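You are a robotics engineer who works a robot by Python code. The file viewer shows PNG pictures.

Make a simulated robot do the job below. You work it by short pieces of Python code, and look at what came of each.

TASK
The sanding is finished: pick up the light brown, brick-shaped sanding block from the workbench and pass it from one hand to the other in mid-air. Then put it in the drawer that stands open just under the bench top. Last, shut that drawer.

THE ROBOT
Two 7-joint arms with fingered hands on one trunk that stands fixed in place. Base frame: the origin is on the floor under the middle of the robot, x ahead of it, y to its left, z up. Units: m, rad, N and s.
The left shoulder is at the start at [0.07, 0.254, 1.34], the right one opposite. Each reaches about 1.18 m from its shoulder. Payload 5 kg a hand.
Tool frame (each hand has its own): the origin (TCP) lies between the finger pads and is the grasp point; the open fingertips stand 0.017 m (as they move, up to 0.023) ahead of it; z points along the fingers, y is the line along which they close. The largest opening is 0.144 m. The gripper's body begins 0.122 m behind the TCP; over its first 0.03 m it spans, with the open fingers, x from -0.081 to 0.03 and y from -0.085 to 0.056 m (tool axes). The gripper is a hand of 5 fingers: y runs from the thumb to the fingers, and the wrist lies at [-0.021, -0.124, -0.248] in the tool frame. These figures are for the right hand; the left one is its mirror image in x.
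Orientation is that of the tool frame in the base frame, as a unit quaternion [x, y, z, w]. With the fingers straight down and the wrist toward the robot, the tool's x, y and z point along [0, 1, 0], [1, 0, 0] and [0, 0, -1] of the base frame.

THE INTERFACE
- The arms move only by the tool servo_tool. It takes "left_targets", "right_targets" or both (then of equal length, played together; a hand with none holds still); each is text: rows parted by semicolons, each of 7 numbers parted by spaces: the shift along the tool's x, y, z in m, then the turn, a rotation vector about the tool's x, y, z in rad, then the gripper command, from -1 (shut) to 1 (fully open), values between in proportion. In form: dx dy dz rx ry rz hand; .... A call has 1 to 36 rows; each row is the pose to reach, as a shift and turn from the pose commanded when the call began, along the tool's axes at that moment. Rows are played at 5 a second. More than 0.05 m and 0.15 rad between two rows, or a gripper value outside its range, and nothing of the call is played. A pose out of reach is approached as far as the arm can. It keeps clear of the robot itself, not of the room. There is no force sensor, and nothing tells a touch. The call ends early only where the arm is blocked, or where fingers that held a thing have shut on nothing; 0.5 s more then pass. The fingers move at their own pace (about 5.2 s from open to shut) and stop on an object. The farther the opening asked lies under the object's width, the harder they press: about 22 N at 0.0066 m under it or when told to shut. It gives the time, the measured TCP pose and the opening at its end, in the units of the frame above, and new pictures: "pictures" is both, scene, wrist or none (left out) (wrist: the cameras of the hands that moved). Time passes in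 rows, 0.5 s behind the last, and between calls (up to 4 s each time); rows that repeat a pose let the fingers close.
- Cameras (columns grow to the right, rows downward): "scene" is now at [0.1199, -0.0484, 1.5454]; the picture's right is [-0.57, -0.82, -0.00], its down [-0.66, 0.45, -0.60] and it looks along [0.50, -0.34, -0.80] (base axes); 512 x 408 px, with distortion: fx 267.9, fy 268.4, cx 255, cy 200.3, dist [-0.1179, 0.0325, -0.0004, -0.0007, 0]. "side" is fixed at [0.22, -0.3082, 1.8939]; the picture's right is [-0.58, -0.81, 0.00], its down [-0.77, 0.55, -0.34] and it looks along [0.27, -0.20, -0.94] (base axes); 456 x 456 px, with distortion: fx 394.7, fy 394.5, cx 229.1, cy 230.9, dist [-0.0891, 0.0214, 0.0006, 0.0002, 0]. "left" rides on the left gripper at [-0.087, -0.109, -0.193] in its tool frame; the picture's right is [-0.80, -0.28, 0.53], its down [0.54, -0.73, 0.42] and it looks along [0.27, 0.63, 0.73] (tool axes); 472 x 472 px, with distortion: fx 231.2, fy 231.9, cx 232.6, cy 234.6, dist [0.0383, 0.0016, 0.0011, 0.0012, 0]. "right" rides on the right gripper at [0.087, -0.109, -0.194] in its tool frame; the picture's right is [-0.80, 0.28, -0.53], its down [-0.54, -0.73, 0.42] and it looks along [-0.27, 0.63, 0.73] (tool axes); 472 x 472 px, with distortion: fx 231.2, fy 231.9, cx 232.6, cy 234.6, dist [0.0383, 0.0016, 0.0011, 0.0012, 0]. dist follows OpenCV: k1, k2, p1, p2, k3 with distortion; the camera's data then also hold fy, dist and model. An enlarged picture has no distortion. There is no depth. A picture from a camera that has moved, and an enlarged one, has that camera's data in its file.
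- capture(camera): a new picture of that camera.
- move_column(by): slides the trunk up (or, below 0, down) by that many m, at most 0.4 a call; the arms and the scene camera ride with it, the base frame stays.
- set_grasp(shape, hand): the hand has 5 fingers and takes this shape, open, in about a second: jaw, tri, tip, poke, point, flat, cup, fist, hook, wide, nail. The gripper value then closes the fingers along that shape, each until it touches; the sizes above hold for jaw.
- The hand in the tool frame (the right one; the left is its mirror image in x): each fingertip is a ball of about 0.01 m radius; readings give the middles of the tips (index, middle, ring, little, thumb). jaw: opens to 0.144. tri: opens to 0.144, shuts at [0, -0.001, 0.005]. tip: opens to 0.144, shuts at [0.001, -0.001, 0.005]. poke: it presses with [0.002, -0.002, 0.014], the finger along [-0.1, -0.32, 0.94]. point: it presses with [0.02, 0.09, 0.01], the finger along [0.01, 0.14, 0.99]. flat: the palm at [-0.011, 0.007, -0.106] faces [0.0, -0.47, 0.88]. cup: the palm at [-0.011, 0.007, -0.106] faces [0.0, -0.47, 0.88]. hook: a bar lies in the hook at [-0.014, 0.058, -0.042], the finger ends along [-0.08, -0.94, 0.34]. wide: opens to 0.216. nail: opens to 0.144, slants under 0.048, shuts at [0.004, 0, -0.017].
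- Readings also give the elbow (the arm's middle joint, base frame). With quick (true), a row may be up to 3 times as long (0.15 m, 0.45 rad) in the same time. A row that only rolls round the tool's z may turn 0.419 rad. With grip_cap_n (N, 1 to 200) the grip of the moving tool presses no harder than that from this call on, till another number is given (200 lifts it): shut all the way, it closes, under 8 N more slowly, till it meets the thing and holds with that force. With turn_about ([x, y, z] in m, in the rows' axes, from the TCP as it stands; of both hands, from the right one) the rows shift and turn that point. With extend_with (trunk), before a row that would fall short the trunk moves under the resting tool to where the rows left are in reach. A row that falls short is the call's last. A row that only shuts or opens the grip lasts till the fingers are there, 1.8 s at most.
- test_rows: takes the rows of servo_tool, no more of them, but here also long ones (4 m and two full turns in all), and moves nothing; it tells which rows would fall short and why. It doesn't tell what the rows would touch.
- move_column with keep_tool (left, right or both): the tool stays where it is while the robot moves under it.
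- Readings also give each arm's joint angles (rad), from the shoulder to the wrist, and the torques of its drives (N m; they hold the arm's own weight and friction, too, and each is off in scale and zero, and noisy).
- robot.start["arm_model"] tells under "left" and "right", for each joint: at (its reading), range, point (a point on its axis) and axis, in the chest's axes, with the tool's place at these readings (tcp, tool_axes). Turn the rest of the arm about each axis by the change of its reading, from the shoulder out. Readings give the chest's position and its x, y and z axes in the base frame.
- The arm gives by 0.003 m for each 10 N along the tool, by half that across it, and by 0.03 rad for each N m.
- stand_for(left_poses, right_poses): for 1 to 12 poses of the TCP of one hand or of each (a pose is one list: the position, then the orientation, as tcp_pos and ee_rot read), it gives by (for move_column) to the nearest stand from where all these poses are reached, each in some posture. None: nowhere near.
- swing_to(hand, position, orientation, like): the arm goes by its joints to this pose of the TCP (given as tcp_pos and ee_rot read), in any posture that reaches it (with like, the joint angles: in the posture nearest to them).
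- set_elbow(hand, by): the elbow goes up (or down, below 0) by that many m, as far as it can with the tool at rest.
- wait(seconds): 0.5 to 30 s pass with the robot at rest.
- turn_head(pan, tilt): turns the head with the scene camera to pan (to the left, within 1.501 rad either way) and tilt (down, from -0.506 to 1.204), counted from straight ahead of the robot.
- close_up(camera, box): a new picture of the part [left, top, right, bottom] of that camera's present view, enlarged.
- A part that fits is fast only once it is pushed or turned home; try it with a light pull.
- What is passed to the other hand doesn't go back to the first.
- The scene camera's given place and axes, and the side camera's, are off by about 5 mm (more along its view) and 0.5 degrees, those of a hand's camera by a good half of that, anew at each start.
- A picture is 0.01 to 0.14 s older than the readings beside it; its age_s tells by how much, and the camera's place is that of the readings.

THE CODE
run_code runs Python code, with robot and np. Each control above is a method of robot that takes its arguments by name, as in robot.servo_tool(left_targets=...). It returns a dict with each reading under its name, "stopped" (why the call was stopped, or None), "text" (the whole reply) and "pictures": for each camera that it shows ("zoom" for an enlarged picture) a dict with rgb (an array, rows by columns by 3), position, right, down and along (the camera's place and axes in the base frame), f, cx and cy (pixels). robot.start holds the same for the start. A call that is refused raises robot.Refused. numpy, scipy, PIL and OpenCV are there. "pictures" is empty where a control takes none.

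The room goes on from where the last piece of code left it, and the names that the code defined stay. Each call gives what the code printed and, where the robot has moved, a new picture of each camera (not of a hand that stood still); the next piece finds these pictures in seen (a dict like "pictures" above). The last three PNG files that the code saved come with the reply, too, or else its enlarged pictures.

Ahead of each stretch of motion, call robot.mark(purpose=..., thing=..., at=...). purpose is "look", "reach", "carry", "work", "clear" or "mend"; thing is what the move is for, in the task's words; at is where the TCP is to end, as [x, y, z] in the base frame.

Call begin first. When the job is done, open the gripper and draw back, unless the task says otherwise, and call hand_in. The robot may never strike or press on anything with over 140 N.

Request:
begin()

```text
The code runs in /workdir/runs/start0.
t: 0.0
left_tcp_pos: [0.8073, -0.1038, 1.1877]
left_ee_rot: [0.707, 0.707, 0.0, -0.001]
left_width: 0.1437
left_shape: jaw
left_fingertips: [[-0.0094, 0.0812, 0.0047], [0.0158, 0.0817, 0.0064], [0.0386, 0.0834, -0.0004], [0.0612, 0.0799, -0.0261], [-0.0002, -0.0823, 0.0036]]
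left_joint angles: [1.23, 0.049, -0.88, 1.525, 0.487, -1.854, 0.927]
left_joint torques: [41.63, -6.68, 15.73, 9.28, -2.78, 2.26, -0.39]
left_elbow: [0.5208, 0.2493, 1.2055]
right_tcp_pos: [0.4336, -0.6685, 1.0963]
right_ee_rot: [0.707, 0.707, 0.0, 0.0]
right_width: 0.1437
right_shape: jaw
right_fingertips: [[0.0087, 0.0809, 0.0047], [-0.0162, 0.0823, 0.0047], [-0.0391, 0.0833, 0.0003], [-0.0613, 0.0803, -0.0261], [-0.0003, -0.083, 0.0033]]
right_joint angles: [-0.651, 0.941, 1.121, 2.149, 1.311, -1.47, -0.007]
right_joint torques: [6.54, 25.28, 22.06, 2.96, 0.12, 2.33, -0.62]
right_elbow: [-0.0716, -0.6523, 1.1314]
trunk travel left (down, up): [-0.438, 0.502]
chest position: [0.0049, -0.0054, 1.3388]
chest axes: [[1.0, -0.0004, -0.0043], [0.0004, 1.0, 0.0032], [0.0043, -0.0032, 1.0]]
head pan, tilt: [-0.602, 0.916]
at 0 s; pictures: scene, right, left, side
```

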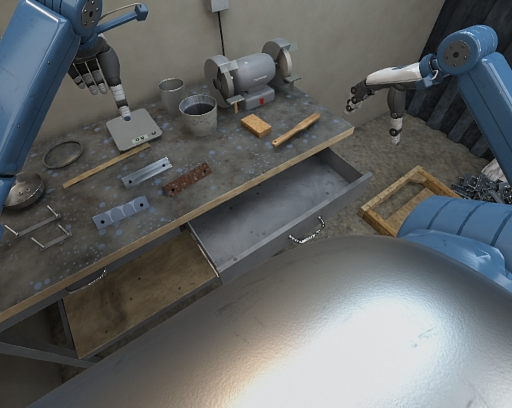

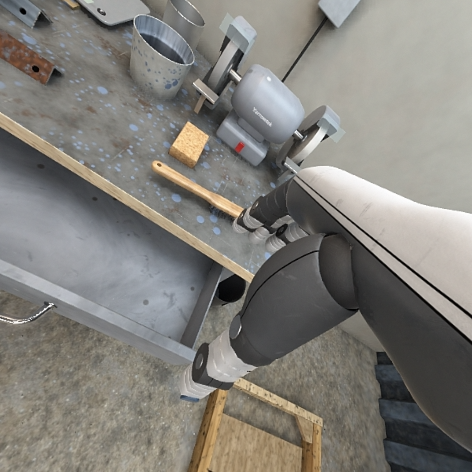

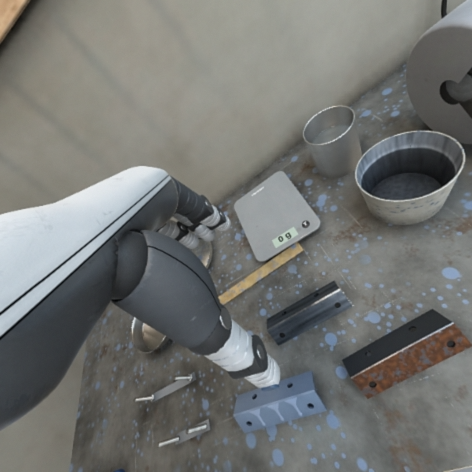

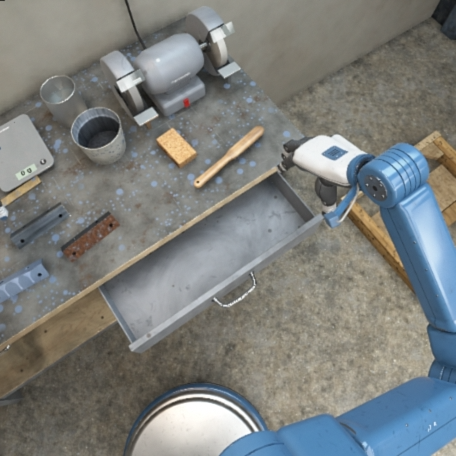

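```python
import json
print(robot.start.keys())
print(robot.start['text'])
print(robot.start['arm_model'])
for k,v in robot.start['pictures'].items():
    print(k,{a:b for a,b in v.items() if a!='rgb'})
z1=robot.close_up(camera='side',box=[140,105,240,205])
z2=robot.close_up(camera='scene',box=[220,90,300,160])
z3=robot.close_up(camera='right',box=[150,105,230,185])
for z in (z1,z2,z3):
    print(z['text']); print({a:(b if a!='rgb' else b.shape) for a,b in z['pictures']['zoom'].items()})
```

```text
dict_keys(['stopped', 'text', 't', 'left_tcp_pos', 'left_ee_rot', 'left_width', 'left_shape', 'left_fingertips', 'left_joint angles', 'left_joint torques', 'left_elbow', 'right_tcp_pos', 'right_ee_rot', 'right_width', 'right_shape', 'right_fingertips', 'right_joint angles', 'right_joint torques', 'right_elbow', 'trunk travel left (down, up)', 'chest position', 'chest axes', 'head pan, tilt', 'pictures', 'arm_model'])
t: 0.0
left_tcp_pos: [0.8073, -0.1038, 1.1877]
left_ee_rot: [0.707, 0.707, 0.0, -0.001]
left_width: 0.1437
left_shape: jaw
left_fingertips: [[-0.0094, 0.0812, 0.0047], [0.0158, 0.0817, 0.0064], [0.0386, 0.0834, -0.0004], [0.0612, 0.0799, -0.0261], [-0.0002, -0.0823, 0.0036]]
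left_joint angles: [1.23, 0.049, -0.88, 1.525, 0.487, -1.854, 0.927]
left_joint torques: [41.63, -6.68, 15.73, 9.28, -2.78, 2.26, -0.39]
left_elbow: [0.5208, 0.2493, 1.2055]
right_tcp_pos: [0.4336, -0.6685, 1.0963]
right_ee_rot: [0.707, 0.707, 0.0, 0.0]
right_width: 0.1437
right_shape: jaw
right_fingertips: [[0.0087, 0.0809, 0.0047], [-0.0162, 0.0823, 0.0047], [-0.0391, 0.0833, 0.0003], [-0.0613, 0.0803, -0.0261], [-0.0003, -0.083, 0.0033]]
right_joint angles: [-0.651, 0.941, 1.121, 2.149, 1.311, -1.47, -0.007]
right_joint torques: [6.54, 25.28, 22.06, 2.96, 0.12, 2.33, -0.62]
right_elbow: [-0.0716, -0.6523, 1.1314]
trunk travel left (down, up): [-0.438, 0.502]
chest position: [0.0049, -0.0054, 1.3388]
chest axes: [[1.0, -0.0004, -0.0043], [0.0004, 1.0, 0.0032], [0.0043, -0.0032, 1.0]]
head pan, tilt: [-0.602, 0.916]
{'left': {'at': [1.23028, 0.04887, -0.87982, 1.52612, 0.48782, -1.85441, 0.92694], 'range': [[-1.15192, 2.96706], [-0.40143, 2.56563], [-2.56563, 2.56563], [0.03491, 2.51327], [-2.86234, 2.86234], [-2.00713, 2.00713], [-3.00197, 3.00197]], 'point': [[0.0643, 0.1759, 0.0002], [0.0643, 0.258, -0.0001], [0.1967, 0.2647, -0.0464], [0.5142, 0.2533, -0.1336], [0.5867, 0.1504, -0.0664], [0.6712, -0.0743, 0.1029], [0.7046, -0.0745, 0.0592]], 'axis': [[0.0, -1.0, 0.0032], [0.3299, 0.003, 0.944], [-0.9429, -0.0477, 0.3297], [-0.2249, -0.6389, -0.7357], [-0.2877, 0.7649, -0.5763], [-0.635, -0.6028, -0.4831], [-0.6078, 0.0038, 0.7941]], 'slides': [False, False, False, False, False, False, False], 'tcp': [0.7974, -0.0968, -0.1443], 'tool_axes': [[-0.0002, 1.0, -0.005], [1.0, 0.0003, 0.0075], [0.0075, -0.005, -1.0]]}, 'right': {'at': [-0.65083, 0.94038, 1.12085, 2.1478, 1.30987, -1.46904, -0.00646], 'range': [[-1.15192, 2.96706], [-0.40143, 2.56563], [-2.56563, 2.56563],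 [0.03491, 2.51327], [-2.86234, 2.86234], [-2.00713, 2.00713], [-3.00197, 3.00197]], 'point': [[0.0643, -0.1675, 0.0012], [0.0643, -0.2495, 0.0015], [0.0144, -0.3631, -0.0642], [-0.0743, -0.6468, -0.2062], [0.048, -0.6812, -0.1415], [0.2983, -0.682, 0.0124], [0.3317, -0.6822, -0.0313]], 'axis': [[0.0, -1.0, 0.0032], [-0.7982, 0.0019, 0.6024], [-0.3552, -0.8092, -0.468], [-0.5071, -0.2537, 0.8237], [0.8519, -0.0026, 0.5237], [-0.0045, -1.0, 0.0023], [0.6075, -0.0046, -0.7943]], 'slides': [False, False, False, False, False, False, False], 'tcp': [0.4244, -0.6622, -0.2351], 'tool_axes': [[-0.0006, 1.0, -0.0063], [1.0, 0.0007, 0.0072], [0.0072, -0.0063, -1.0]]}}
scene {'position': array([ 0.1199, -0.0484,  1.5454]), 'right': array([-5.668e-01, -8.239e-01, -2.000e-04]), 'down': array([-0.6563,  0.4517, -0.6043]), 'along': array([ 0.498 , -0.3424, -0.7967]), 'f': 267.9, 'cx': 255.0, 'cy': 200.3, 'fy': 268.4, 'dist': array([-0.1179,  0.0325, -0.0004, -0.0007,  0.    ]), 'model': 'radial', 'age_s': 0.031}
right {'position': array([ 0.325 , -0.5811,  1.2893]), 'right': array([ 0.2856, -0.7959,  0.5338]), 'down': array([-0.7262, -0.5433, -0.4214]), 'along': array([ 0.6254, -0.2672, -0.7332]), 'f': 231.2, 'cx': 232.6, 'cy': 234.6, 'fy': 231.9, 'dist': array([0.0383, 0.0016, 0.0011, 0.0012, 0.    ]), 'model': 'radial', 'age_s': 0.051}
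left {'position': array([ 0.6981, -0.1916,  1.3816]), 'right': array([-0.2841, -0.7955, -0.5353]), 'down': array([-0.7262,  0.543 , -0.4215]), 'along': array([ 0.6259,  0.269 , -0.732 ]), 'f': 231.2, 'cx': 232.6, 'cy': 234.6, 'fy': 231.9, 'dist': array([0.0383, 0.0016, 0.0011, 0.0012, 0.    ]), 'model': 'radial', 'age_s': 0.019}
side {'position': array([ 0.22  , -0.3082,  1.8939]), 'right': array([-0.5809, -0.8139,  0.    ]), 'down': array([-0.7666,  0.5472, -0.336 ]), 'along': array([ 0.2735, -0.1952, -0.9419]), 'f': 394.7, 'cx': 229.1, 'cy': 230.9, 'fy': 394.5, 'dist': array([-0.0891,  0.0214,  0.0006,  0.0002,  0.    ]), 'model': 'radial', 'age_s': 0.041}
4.48 times; it has an f, cx and cy of its own
{'position': array([ 0.22  , -0.3082,  1.8939]), 'right': array([-0.5809, -0.8139,  0.    ]), 'down': array([-0.7666,  0.5472, -0.336 ]), 'along': array([ 0.2735, -0.1952, -0.9419]), 'f': 1768.1, 'cx': 405.5, 'cy': 572.1, 'age_s': 0.041, 'rgb': (456, 456, 3)}
5.66 times; it has an f, cx and cy of its own
{'position': array([ 0.1199, -0.0484,  1.5454]), 'right': array([-5.668e-01, -8.239e-01, -2.000e-04]), 'down': array([-0.6563,  0.4517, -0.6043]), 'along': array([ 0.498 , -0.3424, -0.7967]), 'f': 1517.3, 'cx': 226.7, 'cy': 637.8, 'age_s': 0.031, 'rgb': (410, 512, 3)}
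5.93 times; it has an f, cx and cy of its own
{'position': array([ 0.325 , -0.5811,  1.2893]), 'right': array([ 0.2856, -0.7959,  0.5338]), 'down': array([-0.7262, -0.5433, -0.4214]), 'along': array([ 0.6254, -0.2672, -0.7332]), 'f': 1371.0, 'cx': 487.2, 'cy': 761.1, 'age_s': 0.051, 'rgb': (472, 472, 3)}
at 0 s; pictures: 002_zoom.png, 003_zoom.png, 004_zoom.png
```

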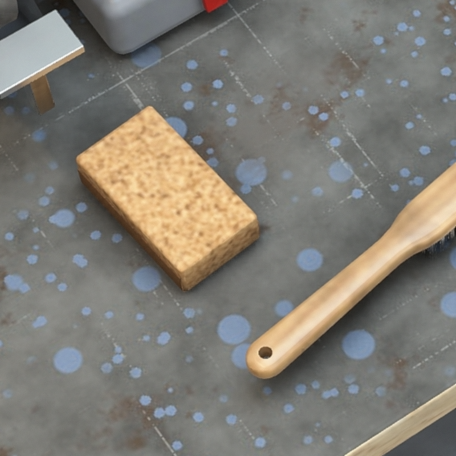

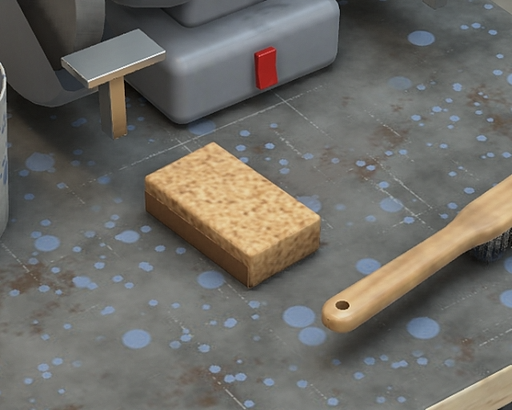

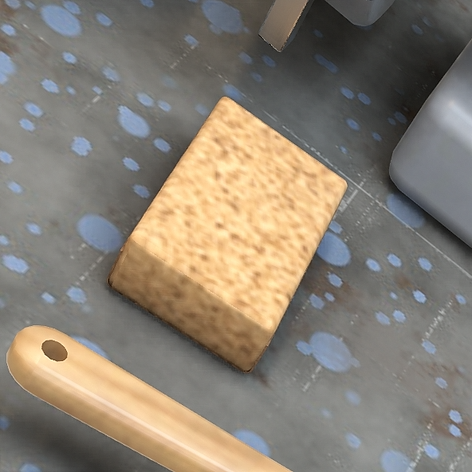

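```python
import cv2
from scipy.spatial.transform import Rotation as Rot
from PIL import Image
np.set_printoptions(precision=4,suppress=True,linewidth=150)
def ray(p,u,v):
    if 'dist' in p and p['dist'] is not None:
        K=np.array([[p['f'],0,p['cx']],[0,p.get('fy',p['f']),p['cy']],[0,0,1]])
        x,y=cv2.undistortPoints(np.array([[[u,v]]],float),K,np.array(p['dist']))[0,0]
    else:
        x=(u-p['cx'])/p['f'];y=(v-p['cy'])/p['f']
    d=x*p['right']+y*p['down']+p['along']
    return np.array(p['position']),d/np.linalg.norm(d)
def tri(obs):
    A=np.zeros((3,3));b=np.zeros(3);rs=[]
    for p,u,v in obs:
        o,d=ray(p,u,v);M=np.eye(3)-np.outer(d,d);A+=M;b+=M@o;rs.append((o,M))
    X=np.linalg.solve(A,b)
    return X,np.array([np.linalg.norm(M@(X-o)) for o,M in rs])
def onz(p,u,v,z):
    o,d=ray(p,u,v);return o+d*(z-o[2])/d[2]
def proj(p,X):
    X=np.atleast_2d(X)-p['position']
    c=np.stack([X@p['right'],X@p['down'],X@p['along']],1)
    K=np.array([[p['f'],0,p['cx']],[0,p.get('fy',p['f']),p['cy']],[0,0,1]])
    d=np.array(p['dist']) if 'dist' in p else np.zeros(5)
    return cv2.projectPoints(c,np.zeros(3),np.zeros(3),K,d)[0][:,0]
Z1,Z2,Z3=[z['pictures']['zoom'] for z in (z1,z2,z3)]
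pts={'A':[(76,158),(145,178),(224,95)],'B':[(150,105),(214,142),(348,181)],'C':[(258,217),(320,216),(273,333)],'D':[(183,274),(249,258),(128,238)],'Db':[(186,291),(250,288),(108,283)],'Cb':[(259,236),(319,247),(250,374)],'hole':[(265,352),(342,305),(54,350)],'spot':[(310,260),(368,267),None],'spot2':[(147,279),(210,280),(101,232)]}
P={}
for k,v in pts.items():
    X,r=tri([(p,*q) for p,q in zip((Z1,Z2,Z3),v) if q]);P[k]=X;print(k,X,r)
for a,b in ('AB','BC','CD','DA'): print(a,b,np.linalg.norm(P[a]-P[b]),P[a]-P[b])
S0=robot.start['pictures']
d1=robot.close_up(camera='side',box=[90,140,340,390])['pictures']['zoom']
d2=robot.close_up(camera='scene',box=[175,130,385,300])['pictures']['zoom']
d3=robot.close_up(camera='scene',box=[20,200,240,380])['pictures']['zoom']
```

```text
A [ 0.856  -0.4955  0.9233] [0.0074 0.0061 0.0027]
B [ 0.8619 -0.5555  0.924 ] [0.0073 0.0061 0.0028]
C [ 0.7548 -0.5669  0.9226] [0.0076 0.0066 0.0016]
D [ 0.748  -0.5055  0.9223] [0.008  0.0065 0.0023]
Db [ 0.7491 -0.5061  0.8973] [0.007  0.0055 0.0022]
Cb [ 0.7565 -0.5677  0.8965] [0.0065 0.0056 0.0018]
hole [ 0.6662 -0.515   0.9361] [0.0063 0.0052 0.0015]
spot [ 0.7267 -0.587   0.8887] [0.0062 0.0062]
spot2 [ 0.7723 -0.4909  0.8953] [0.0073 0.0059 0.0025]
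A B 0.060303676174968 [-0.0059  0.06   -0.0007]
B C 0.10772170770143141 [0.1071 0.0115 0.0014]
C D 0.061825594456917286 [ 0.0069 -0.0614  0.0003]
D A 0.10850009309251263 [-0.108  -0.01   -0.0009]
at 0 s; pictures: 005_zoom.png, 006_zoom.png, 007_zoom.png
```

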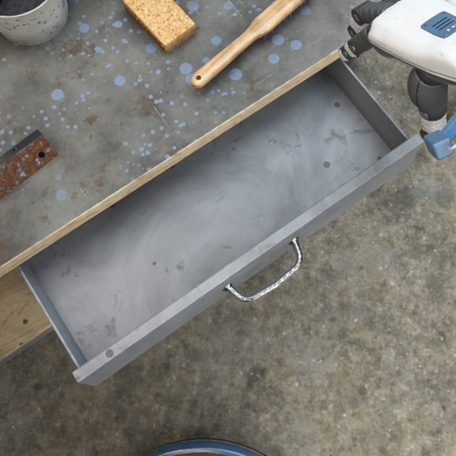

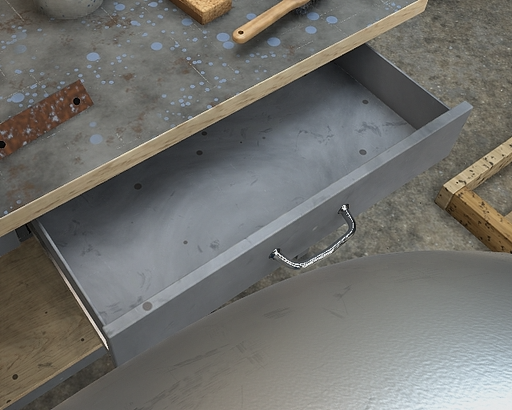

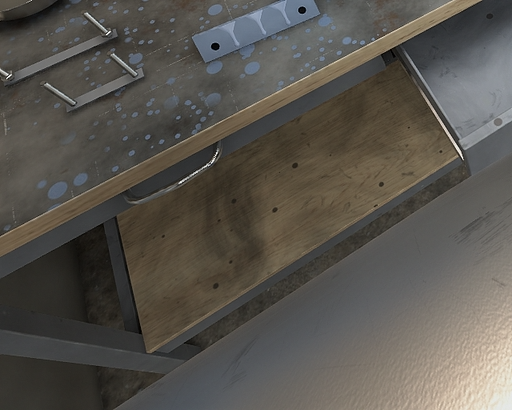

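```python
e1=robot.close_up(camera='side',box=[250,150,350,250])['pictures']['zoom']
e2=robot.close_up(camera='scene',box=[295,120,385,192])['pictures']['zoom']
e3=robot.close_up(camera='right',box=[100,230,260,390])['pictures']['zoom']
```

```text
at 0 s; pictures: 008_zoom.png, 009_zoom.png, 010_zoom.png
```

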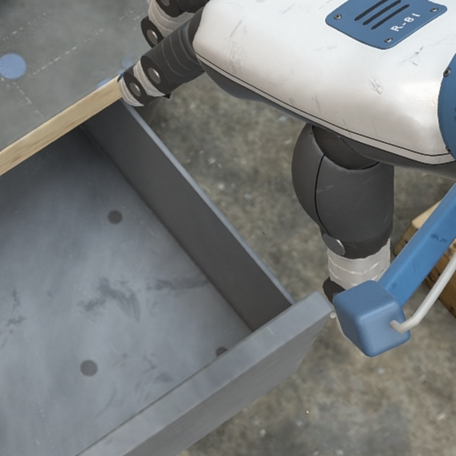

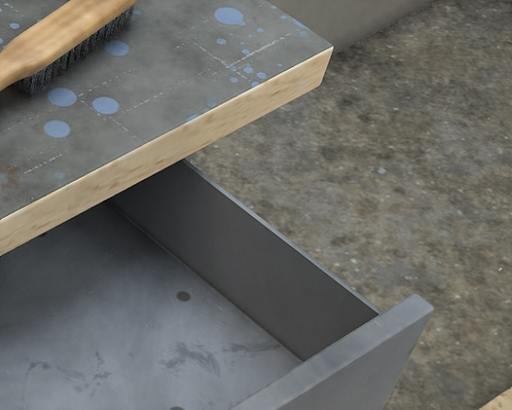

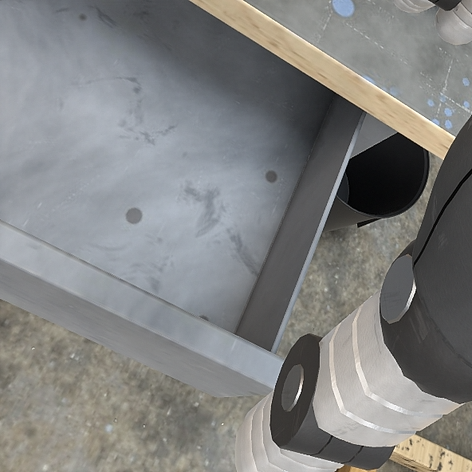

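```python
h1=robot.close_up(camera='side',box=[190,240,280,330])['pictures']['zoom']
h2=robot.close_up(camera='scene',box=[265,195,345,259])['pictures']['zoom']
h3=robot.close_up(camera='right',box=[0,240,110,350])['pictures']['zoom']
```

```text
at 0 s; pictures: 011_zoom.png, 012_zoom.png, 013_zoom.png
```

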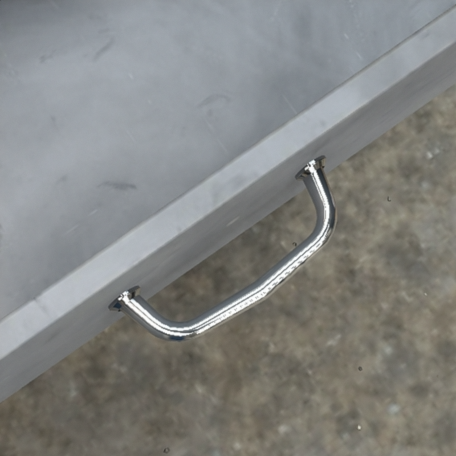

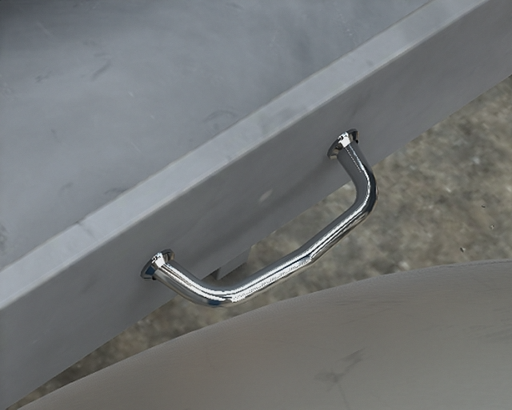

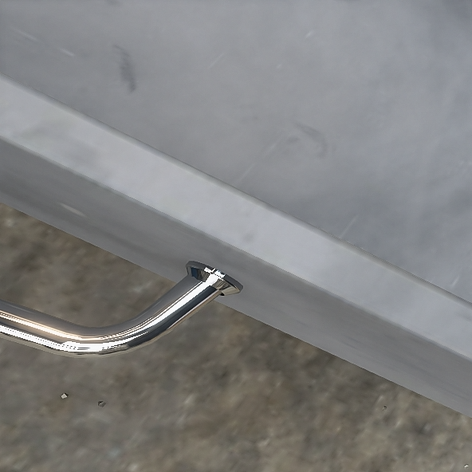

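```python
def T(n,*o):
    X,r=tri(o);print(n,X,r);return X
T('floor spot1',(e1,115,216),(e2,184,296),(e3,271,177))
T('floor spot2',(e1,89,368),(e2,177,410),(e3,134,215))
T('front top right outer',(e1,333,311),(e2,434,309))
T('front top right inner',(e1,318,292),(e2,416,294))
T('wall meets front',(e1,295,303),(e2,380,313),(e3,274,352))
T('handle r',(h1,311,168),(h2,344,143),(h3,214,277))
T('handle l',(h1,125,299),(h2,157,265))
T('handle mid',(h1,262,291),(h2,305,257))
T('front top left outer',(d1,78,383),(d2,110,337))
T('front top left inner',(d1,73,372),(d2,103,328))
for z in (0.895,):
    print('bench corner',onz(e2,333,46,z),onz(e2,0,220,z),onz(d2,0,217,z),onz(d3,0,236,z))
    print('bench edge side',onz(e1,0,152,z),onz(d1,0,265,z))
    print('bench edge right',onz(e3,243,0,z),onz(e3,452,133,z))
for z in (0.83,0.84,0.85):
    print(z,'front outer top',onz(e1,333,311,z),onz(e2,434,309,z),onz(e3,0,258,z),onz(h3,0,137,z),onz(d1,78,383,z),onz(d2,110,337,z))
g1=robot.close_up(camera='side',box=[40,0,260,220])['pictures']['zoom']
g2=robot.close_up(camera='scene',box=[150,25,330,169])['pictures']['zoom']
g3=robot.close_up(camera='right',box=[110,0,350,240])['pictures']['zoom']
```

```text
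floor spot1 [ 0.5678 -0.7335  0.7389] [0.0056 0.0059 0.0005]
floor spot2 [ 0.4861 -0.6468  0.7444] [0.0057 0.0065 0.0009]
front top right outer [ 0.403  -0.7635  0.8525] [0.006 0.006]
front top right inner [ 0.4184 -0.7638  0.8531] [0.0061 0.0061]
wall meets front [ 0.4275 -0.7579  0.8276] [0.0077 0.0104 0.0028]
handle r [ 0.4003 -0.51    0.7972] [0.0043 0.0048 0.0009]
handle l [ 0.402  -0.3834  0.7907] [0.0042 0.0042]
handle mid [ 0.3615 -0.4478  0.7929] [0.0046 0.0046]
front top left outer [ 0.4031 -0.1287  0.8518] [0.003 0.003]
front top left inner [ 0.4222 -0.1287  0.8405] [0.0029 0.0029]
bench corner [ 0.6038 -0.8606  0.895 ] [ 0.6015 -0.5486  0.895 ] [ 0.6002 -0.087   0.895 ] [0.5961 0.3596 0.895 ]
bench edge side [ 0.593  -0.6469  0.895 ] [ 0.5979 -0.1299  0.895 ]
bench edge right [ 0.599  -0.6204  0.895 ] [ 0.6003 -0.8053  0.895 ]
0.83 front outer top [ 0.4013 -0.7758  0.83  ] [ 0.4179 -0.7843  0.83  ] [ 0.406  -0.5834  0.83  ] [ 0.4055 -0.4326  0.83  ] [ 0.4046 -0.127   0.83  ] [ 0.4146 -0.1294  0.83  ]
0.84 front outer top [ 0.3996 -0.7714  0.84  ] [ 0.4138 -0.774   0.84  ] [ 0.4042 -0.5834  0.84  ] [ 0.4038 -0.4359  0.84  ] [ 0.4028 -0.1287  0.84  ] [ 0.4104 -0.1283  0.84  ]
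0.85 front outer top [ 0.3979 -0.767   0.85  ] [ 0.4096 -0.7637  0.85  ] [ 0.4024 -0.5833  0.85  ] [ 0.402  -0.4391  0.85  ] [ 0.4011 -0.1304  0.85  ] [ 0.4063 -0.1271  0.85  ]
at 0 s; pictures: 014_zoom.png, 015_zoom.png, 016_zoom.png
```

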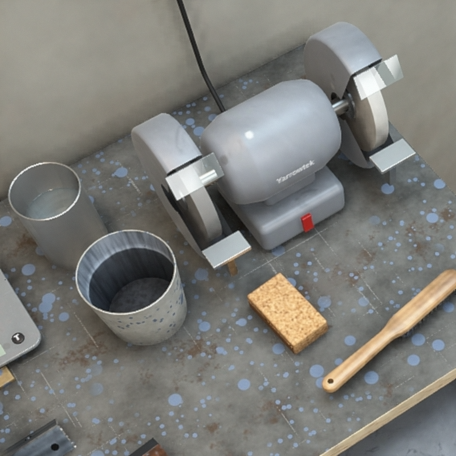

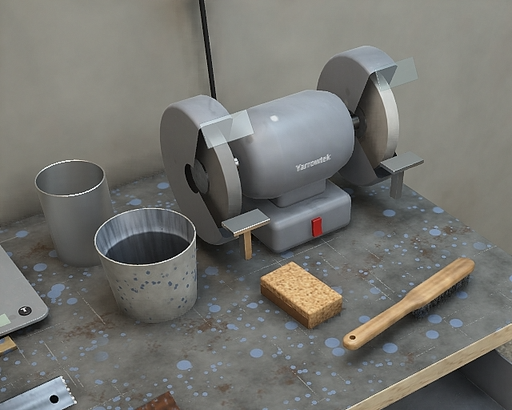

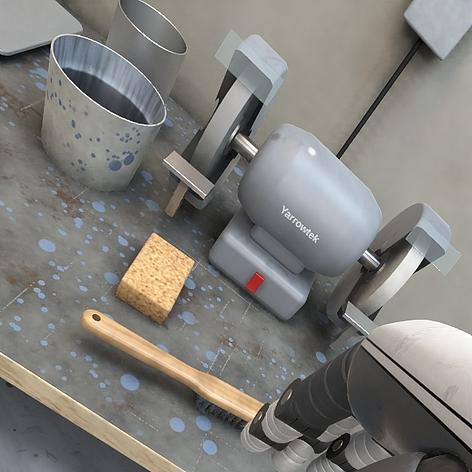

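```python
T('rest near right',(g1,251,247),(g2,271,219),(g3,203,196))
T('rest near left',(g1,214,267),(g2,235,233),(g3,163,159))
T('rest far right',(g1,238,231),(g2,258,208),(g3,214,184))
T('switch',(g1,307,222),(g2,317,226),(g3,255,281))
T('shield right',(g1,223,174),(g2,253,133),(g3,263,97))
T('shield left',(g1,177,199),(g2,208,148),(g3,214,56))
T('base near left',(g1,268,249),(g2,278,252),(g3,211,265))
T('base near right',(g1,343,206),(g2,349,223),(g3,287,320))
T('pot centre',(g1,126,272),(g2,146,236),(g3,108,80))
T('brush end',(g2,470,262),(S0['side'],261,129))
T('motor text',(g1,295,171),(g2,314,163),(g3,300,224))
k1=robot.close_up(camera='scene',box=[335,40,465,150])['pictures']['zoom']
k2=robot.close_up(camera='scene',box=[40,0,190,125])['pictures']['zoom']
k3=robot.close_up(camera='side',box=[270,100,440,270])['pictures']['zoom']
```

```text
rest near right [ 0.8702 -0.5256  0.997 ] [0.0073 0.0058 0.0018]
rest near left [ 0.871  -0.4675  0.9979] [0.0069 0.0057 0.0025]
rest far right [ 0.9025 -0.5252  0.9989] [0.0071 0.0062 0.0027]
switch [ 0.9127 -0.6364  0.9256] [0.0078 0.0067 0.0028]
shield right [ 0.9057 -0.526   1.1034] [0.0091 0.0073 0.0036]
shield left [ 0.912  -0.4624  1.0979] [0.0078 0.0068 0.0026]
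base near left [ 0.9297 -0.5738  0.8918] [0.0064 0.0061 0.0014]
base near right [ 0.9244 -0.7091  0.8998] [0.0074 0.007  0.0046]
pot centre [ 0.9324 -0.3652  0.9974] [0.0075 0.0056 0.0022]
brush end [ 0.7076 -0.763   0.9253] [0.0058 0.0058]
motor text [ 0.9252 -0.6371  1.0209] [0.0071 0.0066 0.0034]
at 0 s; pictures: 017_zoom.png, 018_zoom.png, 019_zoom.png
```

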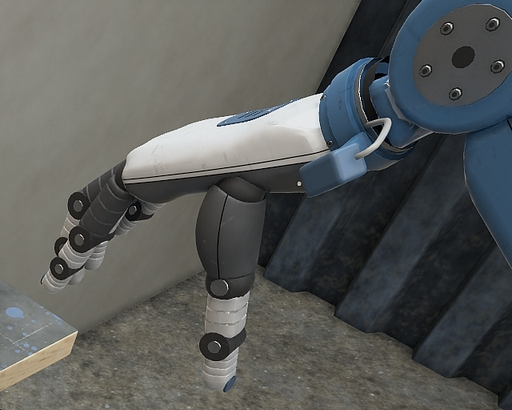

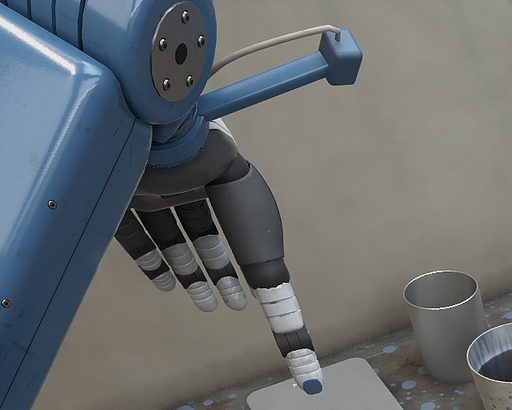

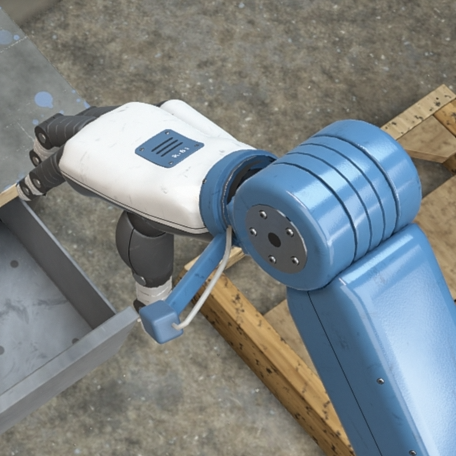

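```python
from scipy.spatial.transform import Slerp
AM=robot.start['arm_model'];CP=np.array(robot.start['chest position']);CA=np.array(robot.start['chest axes']).T
def fk(h,q):
    m=AM[h];R=np.eye(3);t=np.zeros(3);ps=[];ax=[]
    for i in range(7):
        p=R@np.array(m['point'][i])+t;a=R@np.array(m['axis'][i]);a/=np.linalg.norm(a)
        ps.append(CA@p+CP);ax.append(CA@a)
        Ri=Rot.from_rotvec(a*(q[i]-m['at'][i])).as_matrix()
        R=Ri@R;t=Ri@(t-p)+p
    return CA@(R@np.array(m['tcp'])+t)+CP, CA@R@np.array(m['tool_axes']).T,np.array(ps),np.array(ax)
def ik(h,q,p,R,n=30):
    q=np.array(q,float);rg=np.array(AM[h]['range'])
    for _ in range(n):
        x,Rc,ps,ax=fk(h,q)
        e=np.r_[p-x,Rot.from_matrix(R@Rc.T).as_rotvec()]
        if np.linalg.norm(e)<1e-4:break
        J=np.vstack([np.cross(ax,x-ps).T,ax.T])
        q=np.clip(q+J.T@np.linalg.solve(J@J.T+1e-4*np.eye(6),e),rg[:,0],rg[:,1])
    return q,np.linalg.norm(e)
def follow(h,q,p,R,n=8):
    x,Rc,_,_=fk(h,q);sl=Slerp([0,1],Rot.from_matrix([Rc,R]));rg=np.array(AM[h]['range']);mm=9;tr=0;em=0
    for s in np.linspace(0,1,n+1)[1:]:
        q2,e=ik(h,q,x+(p-x)*s,sl(s).as_matrix());tr+=np.linalg.norm(q2-q);q=q2;em=max(em,e)
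        mm=min(mm,(q-rg[:,0]).min(),(rg[:,1]-q).min())
    return q,tr,mm,em
def Rx(a):return Rot.from_euler('x',a,degrees=True).as_matrix()
def Ry(a):return Rot.from_euler('y',a,degrees=True).as_matrix()
def Rz(a):return Rot.from_euler('z',a,degrees=True).as_matrix()
def fr(y,z):
    y=np.array(y,float);z=np.array(z,float);return np.stack([np.cross(y,z),y,z],1)
qR0=np.array(robot.start['right_joint angles']);qL0=np.array(robot.start['left_joint angles'])
print(fk('right',qR0)[:3],fk('left',qL0)[:3])
Rb0=Rz(5.8);pb0=np.array([0.805,-0.531,0.91])
gR=Ry(-18)@fr([0,1,0],[0,0,-1]);print(gR)
gL=fr([1,0,0],[0,0,1])
qp,tr,mm,em=follow('right',qR0,pb0+[-0.008,0,0.01],Rb0@gR);print('pick',qp,tr,mm,em,fk('right',qp)[2][[3,5]])
Rpl=fr([0,-1,0],[0,0,-1]);ppl=np.array([0.49,-0.32,0.765])
for ph in ([0.62,-0.2,1.15],[0.65,-0.1,1.2]):
  for roll in (70,90,110):
    for pitch in (0,30,45,60,90):
      for yaw in (0,-20):
        Rb=Rz(yaw)@Rx(roll-90)@Ry(-pitch)@Rx(90) if False else Rz(yaw)@Rx(roll-90)@Ry(pitch)@Rx(90)
        ph=np.array(ph)
        a=follow('right',qp,ph,Rb@gR)
        for sg in (1,-1):
            if sg==1 and pitch>45 or sg==-1 and pitch<90: continue
            RL=Rb@fr([sg,0,0],[0,0,1])
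            b=follow('left',qL0,ph,RL);c=follow('left',b[0],ppl,Rpl)
            print(ph,roll,pitch,yaw,sg,'R %.2f %.2f %.3f | L %.2f %.2f %.3f | pl %.2f %.2f %.3f'%(*a[1:],*b[1:],*c[1:]),'elb z %.2f %.2f'%(fk('right',a[0])[2][3,2],fk('left',b[0])[2][3,2]))
```

```text
(array([ 0.4279, -0.6663,  1.1   ]), array([[-0.0025,  1.    ,  0.0022],
       [ 1.    ,  0.0026, -0.0036],
       [-0.0036,  0.0022, -1.0001]]), array([[ 0.0691, -0.1729,  1.3392],
       [ 0.0691, -0.2549,  1.3392],
       [ 0.0189, -0.3684,  1.2734],
       [-0.0704, -0.6517,  1.1311],
       [ 0.0522, -0.6861,  1.1952],
       [ 0.3031, -0.687 ,  1.3481],
       [ 0.3363, -0.687 ,  1.3042]])) (array([ 0.8021, -0.1017,  1.1903]), array([[-0.001 ,  1.    ,  0.0031],
       [ 1.    ,  0.0011, -0.0014],
       [-0.0014,  0.0031, -1.    ]]), array([[ 0.0693,  0.1705,  1.3393],
       [ 0.0693,  0.2526,  1.3392],
       [ 0.2015,  0.2594,  1.2924],
       [ 0.5186,  0.2482,  1.2037],
       [ 0.5915,  0.1451,  1.2701],
       [ 0.677 , -0.0802,  1.4381],
       [ 0.7102, -0.0802,  1.3943]]))
[[-0.9511  0.      0.309 ]
 [ 0.      1.      0.    ]
 [-0.309   0.     -0.9511]]
pick [ 0.7698  0.7752 -0.3453  1.0471  1.5006 -1.6025 -1.8498] 3.659041115427296 0.4046524268286389 6.207349236212048e-05 [[ 0.3312 -0.574   1.1162]
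 [ 0.7533 -0.6605  1.1626]]
[ 0.62 -0.2   1.15] 70 0 0 1 R 1.66 0.39 0.000 | L 2.41 0.24 0.000 | pl 3.40 0.07 0.000 elb z 0.93 0.88
[ 0.62 -0.2   1.15] 70 0 -20 1 R 1.99 0.38 0.000 | L 2.17 0.23 0.000 | pl 1.89 0.32 0.000 elb z 0.91 0.89
[ 0.62 -0.2   1.15] 70 30 0 1 R 2.14 0.40 0.000 | L 1.93 0.18 0.000 | pl 2.56 0.38 0.000 elb z 0.95 0.89
[ 0.62 -0.2   1.15] 70 30 -20 1 R 2.76 0.20 0.000 | L 1.68 0.17 0.000 | pl 2.25 0.24 0.000 elb z 0.94 0.91
[ 0.62 -0.2   1.15] 70 45 0 1 R 2.46 0.35 0.000 | L 1.86 0.14 0.000 | pl 2.65 0.27 0.000 elb z 0.97 0.90
[ 0.62 -0.2   1.15] 70 45 -20 1 R 3.23 0.13 0.000 | L 1.62 0.13 0.000 | pl 2.44 0.19 0.000 elb z 0.94 0.92
[ 0.62 -0.2   1.15] 70 90 0 -1 R 3.25 0.27 0.000 | L 3.53 0.36 0.000 | pl 3.12 0.05 0.000 elb z 1.05 0.95
[ 0.62 -0.2   1.15] 70 90 -20 -1 R 3.92 0.08 0.000 | L 4.40 0.38 0.000 | pl 2.48 0.08 0.000 elb z 1.01 1.09
[ 0.62 -0.2   1.15] 90 0 0 1 R 1.78 0.38 0.000 | L 1.84 0.21 0.000 | pl 2.35 0.43 0.000 elb z 0.89 0.89
[ 0.62 -0.2   1.15] 90 0 -20 1 R 2.03 0.43 0.000 | L 1.73 0.21 0.000 | pl 1.74 0.36 0.000 elb z 0.88 0.91
[ 0.62 -0.2   1.15] 90 30 0 1 R 2.18 0.38 0.000 | L 1.66 0.16 0.000 | pl 2.49 0.40 0.000 elb z 0.90 0.90
[ 0.62 -0.2   1.15] 90 30 -20 1 R 2.50 0.31 0.000 | L 1.41 0.16 0.000 | pl 2.13 0.33 0.000 elb z 0.89 0.92
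[ 0.62 -0.2   1.15] 90 45 0 1 R 2.44 0.38 0.000 | L 1.65 0.14 0.000 | pl 2.62 0.33 0.000 elb z 0.92 0.91
[ 0.62 -0.2   1.15] 90 45 -20 1 R 3.07 0.23 0.000 | L 1.41 0.13 0.000 | pl 2.33 0.27 0.000 elb z 0.92 0.94
[ 0.62 -0.2   1.15] 90 90 0 -1 R 3.25 0.35 0.000 | L 3.37 0.34 0.000 | pl 2.15 0.09 0.000 elb z 1.02 1.09
[ 0.62 -0.2   1.15] 90 90 -20 -1 R 4.04 0.12 0.000 | L 5.37 0.06 0.000 | pl 3.53 0.00 0.025 elb z 0.98 1.00
[ 0.62 -0.2   1.15] 110 0 0 1 R 1.95 0.30 0.000 | L 1.45 0.19 0.000 | pl 2.14 0.43 0.000 elb z 0.88 0.92
[ 0.62 -0.2   1.15] 110 0 -20 1 R 2.12 0.33 0.000 | L 1.35 0.20 0.000 | pl 1.65 0.38 0.000 elb z 0.87 0.94
[ 0.62 -0.2   1.15] 110 30 0 1 R 2.29 0.35 0.000 | L 1.40 0.14 0.000 | pl 2.48 0.41 0.000 elb z 0.88 0.94
[ 0.62 -0.2   1.15] 110 30 -20 1 R 2.45 0.40 0.000 | L 1.16 0.15 0.000 | pl 2.09 0.37 0.000 elb z 0.87 0.96
[ 0.62 -0.2   1.15] 110 45 0 1 R 2.51 0.34 0.000 | L 1.46 0.09 0.000 | pl 2.65 0.36 0.000 elb z 0.89 0.95
[ 0.62 -0.2   1.15] 110 45 -20 1 R 2.70 0.36 0.000 | L 1.20 0.10 0.000 | pl 2.30 0.32 0.000 elb z 0.88 0.97
[ 0.62 -0.2   1.15] 110 90 0 -1 R 3.24 0.31 0.000 | L 4.54 0.31 0.000 | pl 3.02 0.34 0.000 elb z 0.97 1.00
[ 0.62 -0.2   1.15] 110 90 -20 -1 R 4.24 0.22 0.000 | L 3.82 0.34 0.000 | pl 2.09 0.42 0.000 elb z 0.97 1.00
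[ 0.65 -0.1   1.2 ] 70 0 0 1 R 1.70 0.39 0.000 | L 2.25 0.23 0.000 | pl 2.48 0.40 0.000 elb z 0.93 0.88
[ 0.65 -0.1   1.2 ] 70 0 -20 1 R 2.11 0.32 0.000 | L 2.01 0.23 0.000 | pl 2.07 0.31 0.000 elb z 0.91 0.90
[ 0.65 -0.1   1.2 ] 70 30 0 1 R 2.31 0.38 0.000 | L 1.85 0.18 0.000 | pl 2.60 0.34 0.000 elb z 0.95 0.89
[ 0.65 -0.1   1.2 ] 70 30 -20 1 R 3.06 0.16 0.000 | L 1.66 0.17 0.000 | pl 2.41 0.27 0.000 elb z 0.91 0.92
[ 0.65 -0.1   1.2 ] 70 45 0 1 R 2.70 0.32 0.000 | L 1.81 0.15 0.000 | pl 2.73 0.27 0.000 elb z 0.97 0.91
[ 0.65 -0.1   1.2 ] 70 45 -20 1 R 3.43 0.11 0.000 | L 1.65 0.14 0.000 | pl 2.59 0.24 0.000 elb z 0.92 0.93
[ 0.65 -0.1   1.2 ] 70 90 0 -1 R 3.42 0.28 0.000 | L 3.52 0.35 0.000 | pl 2.94 0.06 0.000 elb z 1.04 1.00
[ 0.65 -0.1   1.2 ] 70 90 -20 -1 R 4.05 0.11 0.000 | L 4.83 0.38 0.000 | pl 2.49 0.08 0.000 elb z 1.00 1.13
[ 0.65 -0.1   1.2 ] 90 0 0 1 R 1.81 0.38 0.000 | L 1.78 0.21 0.000 | pl 2.24 0.40 0.000 elb z 0.89 0.90
[ 0.65 -0.1   1.2 ] 90 0 -20 1 R 2.09 0.44 0.000 | L 1.68 0.21 0.000 | pl 1.88 0.34 0.000 elb z 0.88 0.92
[ 0.65 -0.1   1.2 ] 90 30 0 1 R 2.30 0.38 0.000 | L 1.60 0.16 0.000 | pl 2.51 0.37 0.000 elb z 0.90 0.91
[ 0.65 -0.1   1.2 ] 90 30 -20 1 R 2.87 0.26 0.000 | L 1.43 0.16 0.000 | pl 2.25 0.32 0.000 elb z 0.89 0.94
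[ 0.65 -0.1   1.2 ] 90 45 0 1 R 2.67 0.38 0.000 | L 1.61 0.13 0.000 | pl 2.67 0.35 0.000 elb z 0.92 0.93
[ 0.65 -0.1   1.2 ] 90 45 -20 1 R 3.48 0.19 0.000 | L 1.44 0.11 0.000 | pl 2.45 0.29 0.000 elb z 0.89 0.96
[ 0.65 -0.1   1.2 ] 90 90 0 -1 R 3.47 0.31 0.000 | L 3.91 0.33 0.000 | pl 2.09 0.11 0.000 elb z 1.00 1.19
[ 0.65 -0.1   1.2 ] 90 90 -20 -1 R 4.18 0.11 0.000 | L 4.54 0.31 0.000 | pl 2.56 0.43 0.000 elb z 0.94 0.98
[ 0.65 -0.1   1.2 ] 110 0 0 1 R 1.97 0.34 0.000 | L 1.42 0.19 0.000 | pl 2.09 0.39 0.000 elb z 0.88 0.94
[ 0.65 -0.1   1.2 ] 110 0 -20 1 R 2.19 0.21 0.000 | L 1.37 0.19 0.000 | pl 1.76 0.35 0.000 elb z 0.88 0.96
[ 0.65 -0.1   1.2 ] 110 30 0 1 R 2.35 0.36 0.000 | L 1.36 0.14 0.000 | pl 2.48 0.39 0.000 elb z 0.88 0.96
[ 0.65 -0.1   1.2 ] 110 30 -20 1 R 2.54 0.32 0.000 | L 1.19 0.14 0.000 | pl 2.17 0.35 0.000 elb z 0.87 0.98
[ 0.65 -0.1   1.2 ] 110 45 0 1 R 2.62 0.35 0.000 | L 1.43 0.05 0.000 | pl 2.68 0.27 0.000 elb z 0.88 0.97
[ 0.65 -0.1   1.2 ] 110 45 -20 1 R 2.97 0.31 0.000 | L 1.24 0.06 0.000 | pl 2.39 0.19 0.000 elb z 0.88 1.00
[ 0.65 -0.1   1.2 ] 110 90 0 -1 R 3.54 0.32 0.000 | L 3.97 0.31 0.000 | pl 2.33 0.43 0.000 elb z 0.96 1.01
[ 0.65 -0.1   1.2 ] 110 90 -20 -1 R 4.42 0.17 0.000 | L 3.64 0.33 0.000 | pl 2.08 0.40 0.000 elb z 0.91 1.01
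at 0 s; pictures: none, as the robot has not moved
```

```python
from scipy.interpolate import CubicSpline, PchipInterpolator
CMD={h:[np.array(robot.start[h+'_tcp_pos']),Rot.from_quat(robot.start[h+'_ee_rot']).as_matrix(),1.0] for h in ('left','right')}
def gw(w): return float(np.clip(2*w/0.144-1,-1,1))
def ease(n,a=0.25):
    t=(np.arange(n)+0.5)/n;v=np.minimum(1,np.minimum(t,1-t)/a);return np.cumsum(v)/v.sum()
def bez(cps,s):
    c=[np.array(x,float) for x in cps]
    while len(c)>1:c=[a*(1-s)+b*s for a,b in zip(c,c[1:])]
    return c[0]
def path(h,p,R=None,g=None,via=(),n=None,rs=(0,1),gs=(0,1),vm=0.042,wm=0.135,start=None):
    p0,R0,g0=start or CMD[h];R=R0 if R is None else R;g=g0 if g is None else g
    sl=Slerp([0,1],Rot.from_matrix([R0,R]))
    def mk(n):
        return [(bez([p0,*via,p],s),sl(np.clip((s-rs[0])/(rs[1]-rs[0]),0,1)).as_matrix(),g0+(g-g0)*np.clip((s-gs[0])/(gs[1]-gs[0]),0,1)) for s in ease(n)]
    if n:return mk(n)
    for n in range(2,100):
        L=mk(n);A=[(p0,R0,g0)]+L
        if all(np.linalg.norm(a[0]-b[0])<=vm and Rot.from_matrix(a[1].T@b[1]).magnitude()<=wm for a,b in zip(A,A[1:])):return L
def rows(h,L):
    p0,R0,_=CMD[h]
    return '; '.join(' '.join('%.5f'%x for x in [*(R0.T@(p-p0)),*Rot.from_matrix(R0.T@R).as_rotvec(),np.clip(g,-1,1)]) for p,R,g in L)
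def test(**k):
    r=robot.test_rows(**{h+'_targets':rows(h,L) for h,L in k.items()});print(r['text']);return r
def go(left=None,right=None,**kw):
    global last
    k={h:L for h,L in (('left',left),('right',right)) if L}
    r=robot.servo_tool(**{h+'_targets':rows(h,L) for h,L in k.items()},**kw)
    for h,L in k.items():CMD[h]=list(L[-1])
    print(r['text']);print('stopped',r['stopped'])
    for h in k:print(h,'err',np.array(r[h+'_tcp_pos'])-CMD[h][0],Rot.from_matrix(Rot.from_quat(r[h+'_ee_rot']).as_matrix()@CMD[h][1].T).as_rotvec())
    last=r;return r
Rg=Rb0@gR;pg=np.array([0.797,-0.532,0.922])
pre=pg-0.085*Rg[:,2]
L=path('right',pre,Rg,gw(0.10),via=[pre-0.11*Rg[:,2]],rs=(0,0.9))
print(len(L),pre)
test(right=L+[(pg,Rg,gw(0.1))])
robot.mark(purpose='reach',thing='sanding block',at=pg.tolist())
r=robot.set_grasp(shape='tri',hand='right');print(r['text'])
```

```text
19 [ 0.7709 -0.5347  1.0028]
right hand would fall short: row 20 (row 20: joint 1, 5 at its end (1 is at the shoulder); short by 0.076 m and 0.0 rad; another posture of the arm reaches the last pose; with extend_with the robot looks for a place from which the rows are in reach)
right fingertips at the last pose, as now bent (base frame): [[0.78, -0.452, 0.916], [0.804, -0.448, 0.923], [0.824, -0.445, 0.935], [0.837, -0.447, 0.967], [0.805, -0.614, 0.921]]
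t: 0.9
left_tcp_pos: [0.8069, -0.1036, 1.1874]
left_ee_rot: [0.707, 0.707, 0.0, -0.001]
left_width: 0.1437
left_shape: jaw
left_fingertips: [[-0.0094, 0.0812, 0.0047], [0.0158, 0.0817, 0.0064], [0.0386, 0.0834, -0.0004], [0.0612, 0.0799, -0.0261], [-0.0002, -0.0823, 0.0036]]
left_joint angles: [1.23, 0.049, -0.88, 1.525, 0.489, -1.855, 0.927]
left_joint torques: [41.56, -5.97, 15.8, 8.56, -2.9, 2.32, -0.51]
left_elbow: [0.5208, 0.2493, 1.2055]
right_tcp_pos: [0.4341, -0.6688, 1.0971]
right_ee_rot: [0.707, 0.707, 0.0, 0.0]
right_width: 0.1421
right_shape: tri
right_fingertips: [[0.0119, 0.0811, 0.0047], [-0.0129, 0.0824, 0.0063], [-0.0352, -0.0103, -0.0763], [-0.0523, -0.0138, -0.0795], [-0.0003, -0.083, 0.0033]]
right_joint angles: [-0.651, 0.941, 1.122, 2.149, 1.311, -1.471, -0.005]
right_joint torques: [6.33, 25.45, 21.3, 2.76, 0.14, 2.35, -0.7]
right_elbow: [-0.0695, -0.6495, 1.1319]
trunk travel left (down, up): [-0.438, 0.502]
chest position: [0.0048, -0.0054, 1.3388]
chest axes: [[1.0, 0.0, -0.0042], [0.0, 1.0, 0.0032], [0.0042, -0.0032, 1.0]]
head pan, tilt: [-0.602, 0.916]
at 1 s; pictures: scene, side
```

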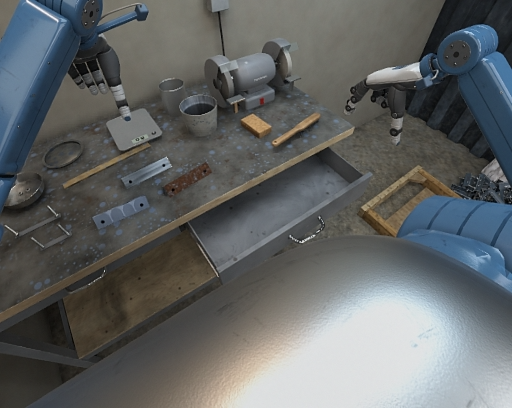

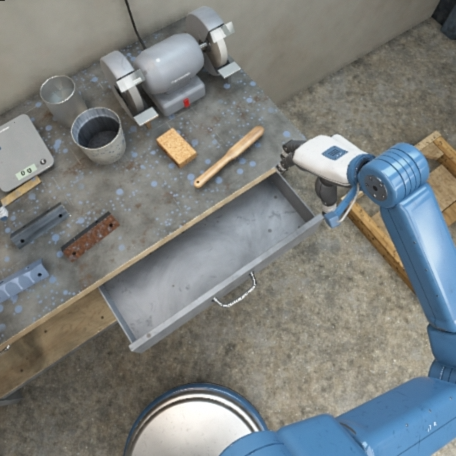

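```python
for tilt in (18,25):
  Rg_=Rb0@Ry(-tilt)@fr([0,1,0],[0,0,-1]);pre_=pg-0.085*Rg_[:,2]
  for rs in ((0,0.9),(0.3,1),(0.5,1)):
    print('---',tilt,rs)
    L=path('right',pre_,Rg_,gw(0.10),via=[pre_-0.11*Rg_[:,2]],rs=rs,n=18)
    Rh=Rx(90)@Ry(-tilt)@fr([0,1,0],[0,0,-1])
    r=robot.test_rows(right_targets=rows('right',L+[(pg,Rg_,0),(pg-0.15*Rg_[:,2],Rg_,0),(np.array([0.62,-0.2,1.2]),Rh,0)]));print(r['text'].split('\n')[0])
print(r.keys())
```

```text
--- 18 (0, 0.9)
right hand would fall short: row 19, 20, 21 (row 19: joint 1, 5 at its end (1 is at the shoulder); short by 0.076 m and 0.0 rad; another posture of the arm reaches the last pose; with extend_with the robot looks for a place from which the rows are in reach)
--- 18 (0.3, 1)
right hand would fall short: row 19, 20, 21 (row 19: joint 1, 5 at its end (1 is at the shoulder); short by 0.076 m and 0.0 rad; another posture of the arm reaches the last pose; with extend_with the robot looks for a place from which the rows are in reach)
--- 18 (0.5, 1)
right hand would fall short: row 19, 20, 21 (row 19: joint 1, 5 at its end (1 is at the shoulder); short by 0.076 m and 0.0 rad; another posture of the arm reaches the last pose; with extend_with the robot looks for a place from which the rows are in reach)
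--- 25 (0, 0.9)
right hand would fall short: row 19, 20, 21 (row 19: joint 1, 5 at its end (1 is at the shoulder); short by 0.065 m and 0.0 rad; another posture of the arm reaches the last pose; with extend_with the robot looks for a place from which the rows are in reach)
--- 25 (0.3, 1)
right hand would fall short: row 19, 20, 21 (row 19: joint 1, 5 at its end (1 is at the shoulder); short by 0.065 m and 0.0 rad; another posture of the arm reaches the last pose; with extend_with the robot looks for a place from which the rows are in reach)
--- 25 (0.5, 1)
right hand would fall short: row 19, 20, 21 (row 19: joint 1, 5 at its end (1 is at the shoulder); short by 0.065 m and 0.0 rad; another posture of the arm reaches the last pose; with extend_with the robot looks for a place from which the rows are in reach)
dict_keys(['stopped', 'text', 'right hand would fall short', 'right fingertips at the last pose, as now bent (base frame)', 'pictures'])
at 1 s; pictures: scene, side
```

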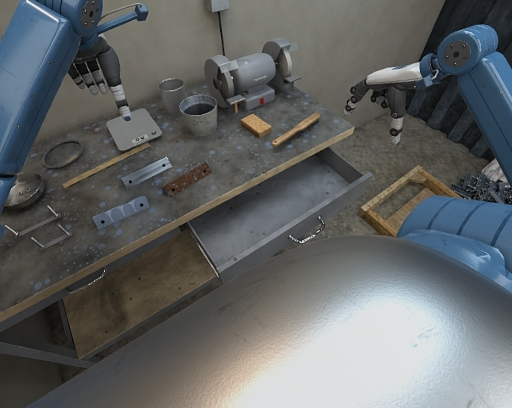

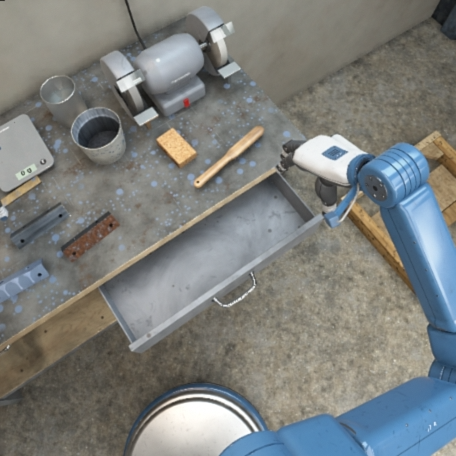

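```python
def manifold(h,q,p,R,step=0.15,n=14):
    q,e=ik(h,q,p,R);out=[q]
    for sg in (1,-1):
        qq=q.copy();prev=None;o=[]
        for i in range(n):
            x,Rc,ps,ax=fk(h,qq);J=np.vstack([np.cross(ax,x-ps).T,ax.T]);nv=np.linalg.svd(J)[2][-1]
            nv=nv*sg*np.sign(nv[2]) if prev is None else nv*np.sign(nv@prev)
            prev=nv;qq,e=ik(h,qq+step*nv,p,R)
            if e>1e-3:break
            o.append(qq)
        out=out+o if sg==1 else o[::-1]+out
    return out
pre=pg-0.11*Rg[:,2]
M=manifold('right',qp,pre,Rg,0.25,10)
for q in M:
    tr=np.array([fk('right',qR0+(q-qR0)*s)[0] for s in np.linspace(0,1,21)])
    d=tr-tr[0];u=d[-1]/np.linalg.norm(d[-1]);dev=np.linalg.norm(d-np.outer(d@u,u),axis=1).max()
    print(q.round(2),fk('right',q)[2][3].round(2),'dq %.2f dev %.3f zmin %.3f'%(np.linalg.norm(q-qR0),dev,tr[:,2].min()),tr[10].round(2),tr[16].round(2))
```

```text
[ 1.83  1.11 -2.14  1.25  2.53 -1.13 -1.98] [ 0.3  -0.66  1.38] dq 4.81 dev 0.238 zmin 0.991 [ 0.65 -0.33  1.  ] [ 0.72 -0.37  0.99]
[ 1.72  1.14 -1.96  1.25  2.43 -1.16 -1.93] [ 0.3  -0.67  1.36] dq 4.58 dev 0.206 zmin 0.997 [ 0.65 -0.37  1.01] [ 0.72 -0.39  1.  ]
[ 1.6   1.15 -1.77  1.25  2.34 -1.2  -1.88] [ 0.29 -0.67  1.34] dq 4.35 dev 0.177 zmin 1.001 [ 0.65 -0.4   1.01] [ 0.73 -0.42  1.  ]
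[ 1.47  1.16 -1.58  1.25  2.26 -1.24 -1.84] [ 0.29 -0.67  1.32] dq 4.12 dev 0.151 zmin 1.003 [ 0.65 -0.43  1.01] [ 0.73 -0.43  1.  ]
[ 1.34  1.15 -1.39  1.25  2.17 -1.29 -1.81] [ 0.29 -0.67  1.3 ] dq 3.89 dev 0.127 zmin 1.004 [ 0.64 -0.45  1.01] [ 0.72 -0.45  1.01]
[ 1.22  1.14 -1.2   1.25  2.09 -1.34 -1.78] [ 0.29 -0.67  1.27] dq 3.67 dev 0.105 zmin 1.005 [ 0.64 -0.48  1.01] [ 0.72 -0.47  1.01]
[ 1.1   1.11 -1.01  1.25  2.   -1.39 -1.75] [ 0.29 -0.66  1.25] dq 3.46 dev 0.085 zmin 1.004 [ 0.63 -0.51  1.01] [ 0.72 -0.49  1.01]
[ 0.99  1.07 -0.82  1.25  1.91 -1.45 -1.72] [ 0.29 -0.65  1.23] dq 3.26 dev 0.069 zmin 1.002 [ 0.62 -0.54  1.01] [ 0.71 -0.51  1.01]
[ 0.9   1.02 -0.63  1.25  1.81 -1.53 -1.7 ] [ 0.29 -0.64  1.2 ] dq 3.07 dev 0.060 zmin 1.000 [ 0.61 -0.56  1.  ] [ 0.71 -0.53  1.  ]
[ 0.83  0.95 -0.46  1.25  1.7  -1.61 -1.69] [ 0.3  -0.63  1.17] dq 2.91 dev 0.060 zmin 0.996 [ 0.6  -0.59  1.  ] [ 0.7  -0.54  1.  ]
[ 0.78  0.87 -0.29  1.25  1.57 -1.7  -1.68] [ 0.31 -0.61  1.14] dq 2.78 dev 0.068 zmin 0.991 [ 0.59 -0.61  1.  ] [ 0.7  -0.56  1.  ]
[ 0.75  0.78 -0.13  1.25  1.44 -1.8  -1.69] [ 0.32 -0.58  1.12] dq 2.70 dev 0.081 zmin 0.985 [ 0.57 -0.64  0.99] [ 0.69 -0.58  0.99]
[ 0.74  0.68  0.02  1.25  1.3  -1.9  -1.71] [ 0.34 -0.55  1.1 ] dq 2.67 dev 0.096 zmin 0.977 [ 0.56 -0.66  0.99] [ 0.68 -0.59  0.99]
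[ 0.75  0.59  0.15  1.25  1.15 -2.   -1.75] [ 0.36 -0.52  1.08] dq 2.68 dev 0.112 zmin 0.968 [ 0.54 -0.68  0.98] [ 0.68 -0.6   0.98]
at 1 s; pictures: none, as the robot has not moved
```

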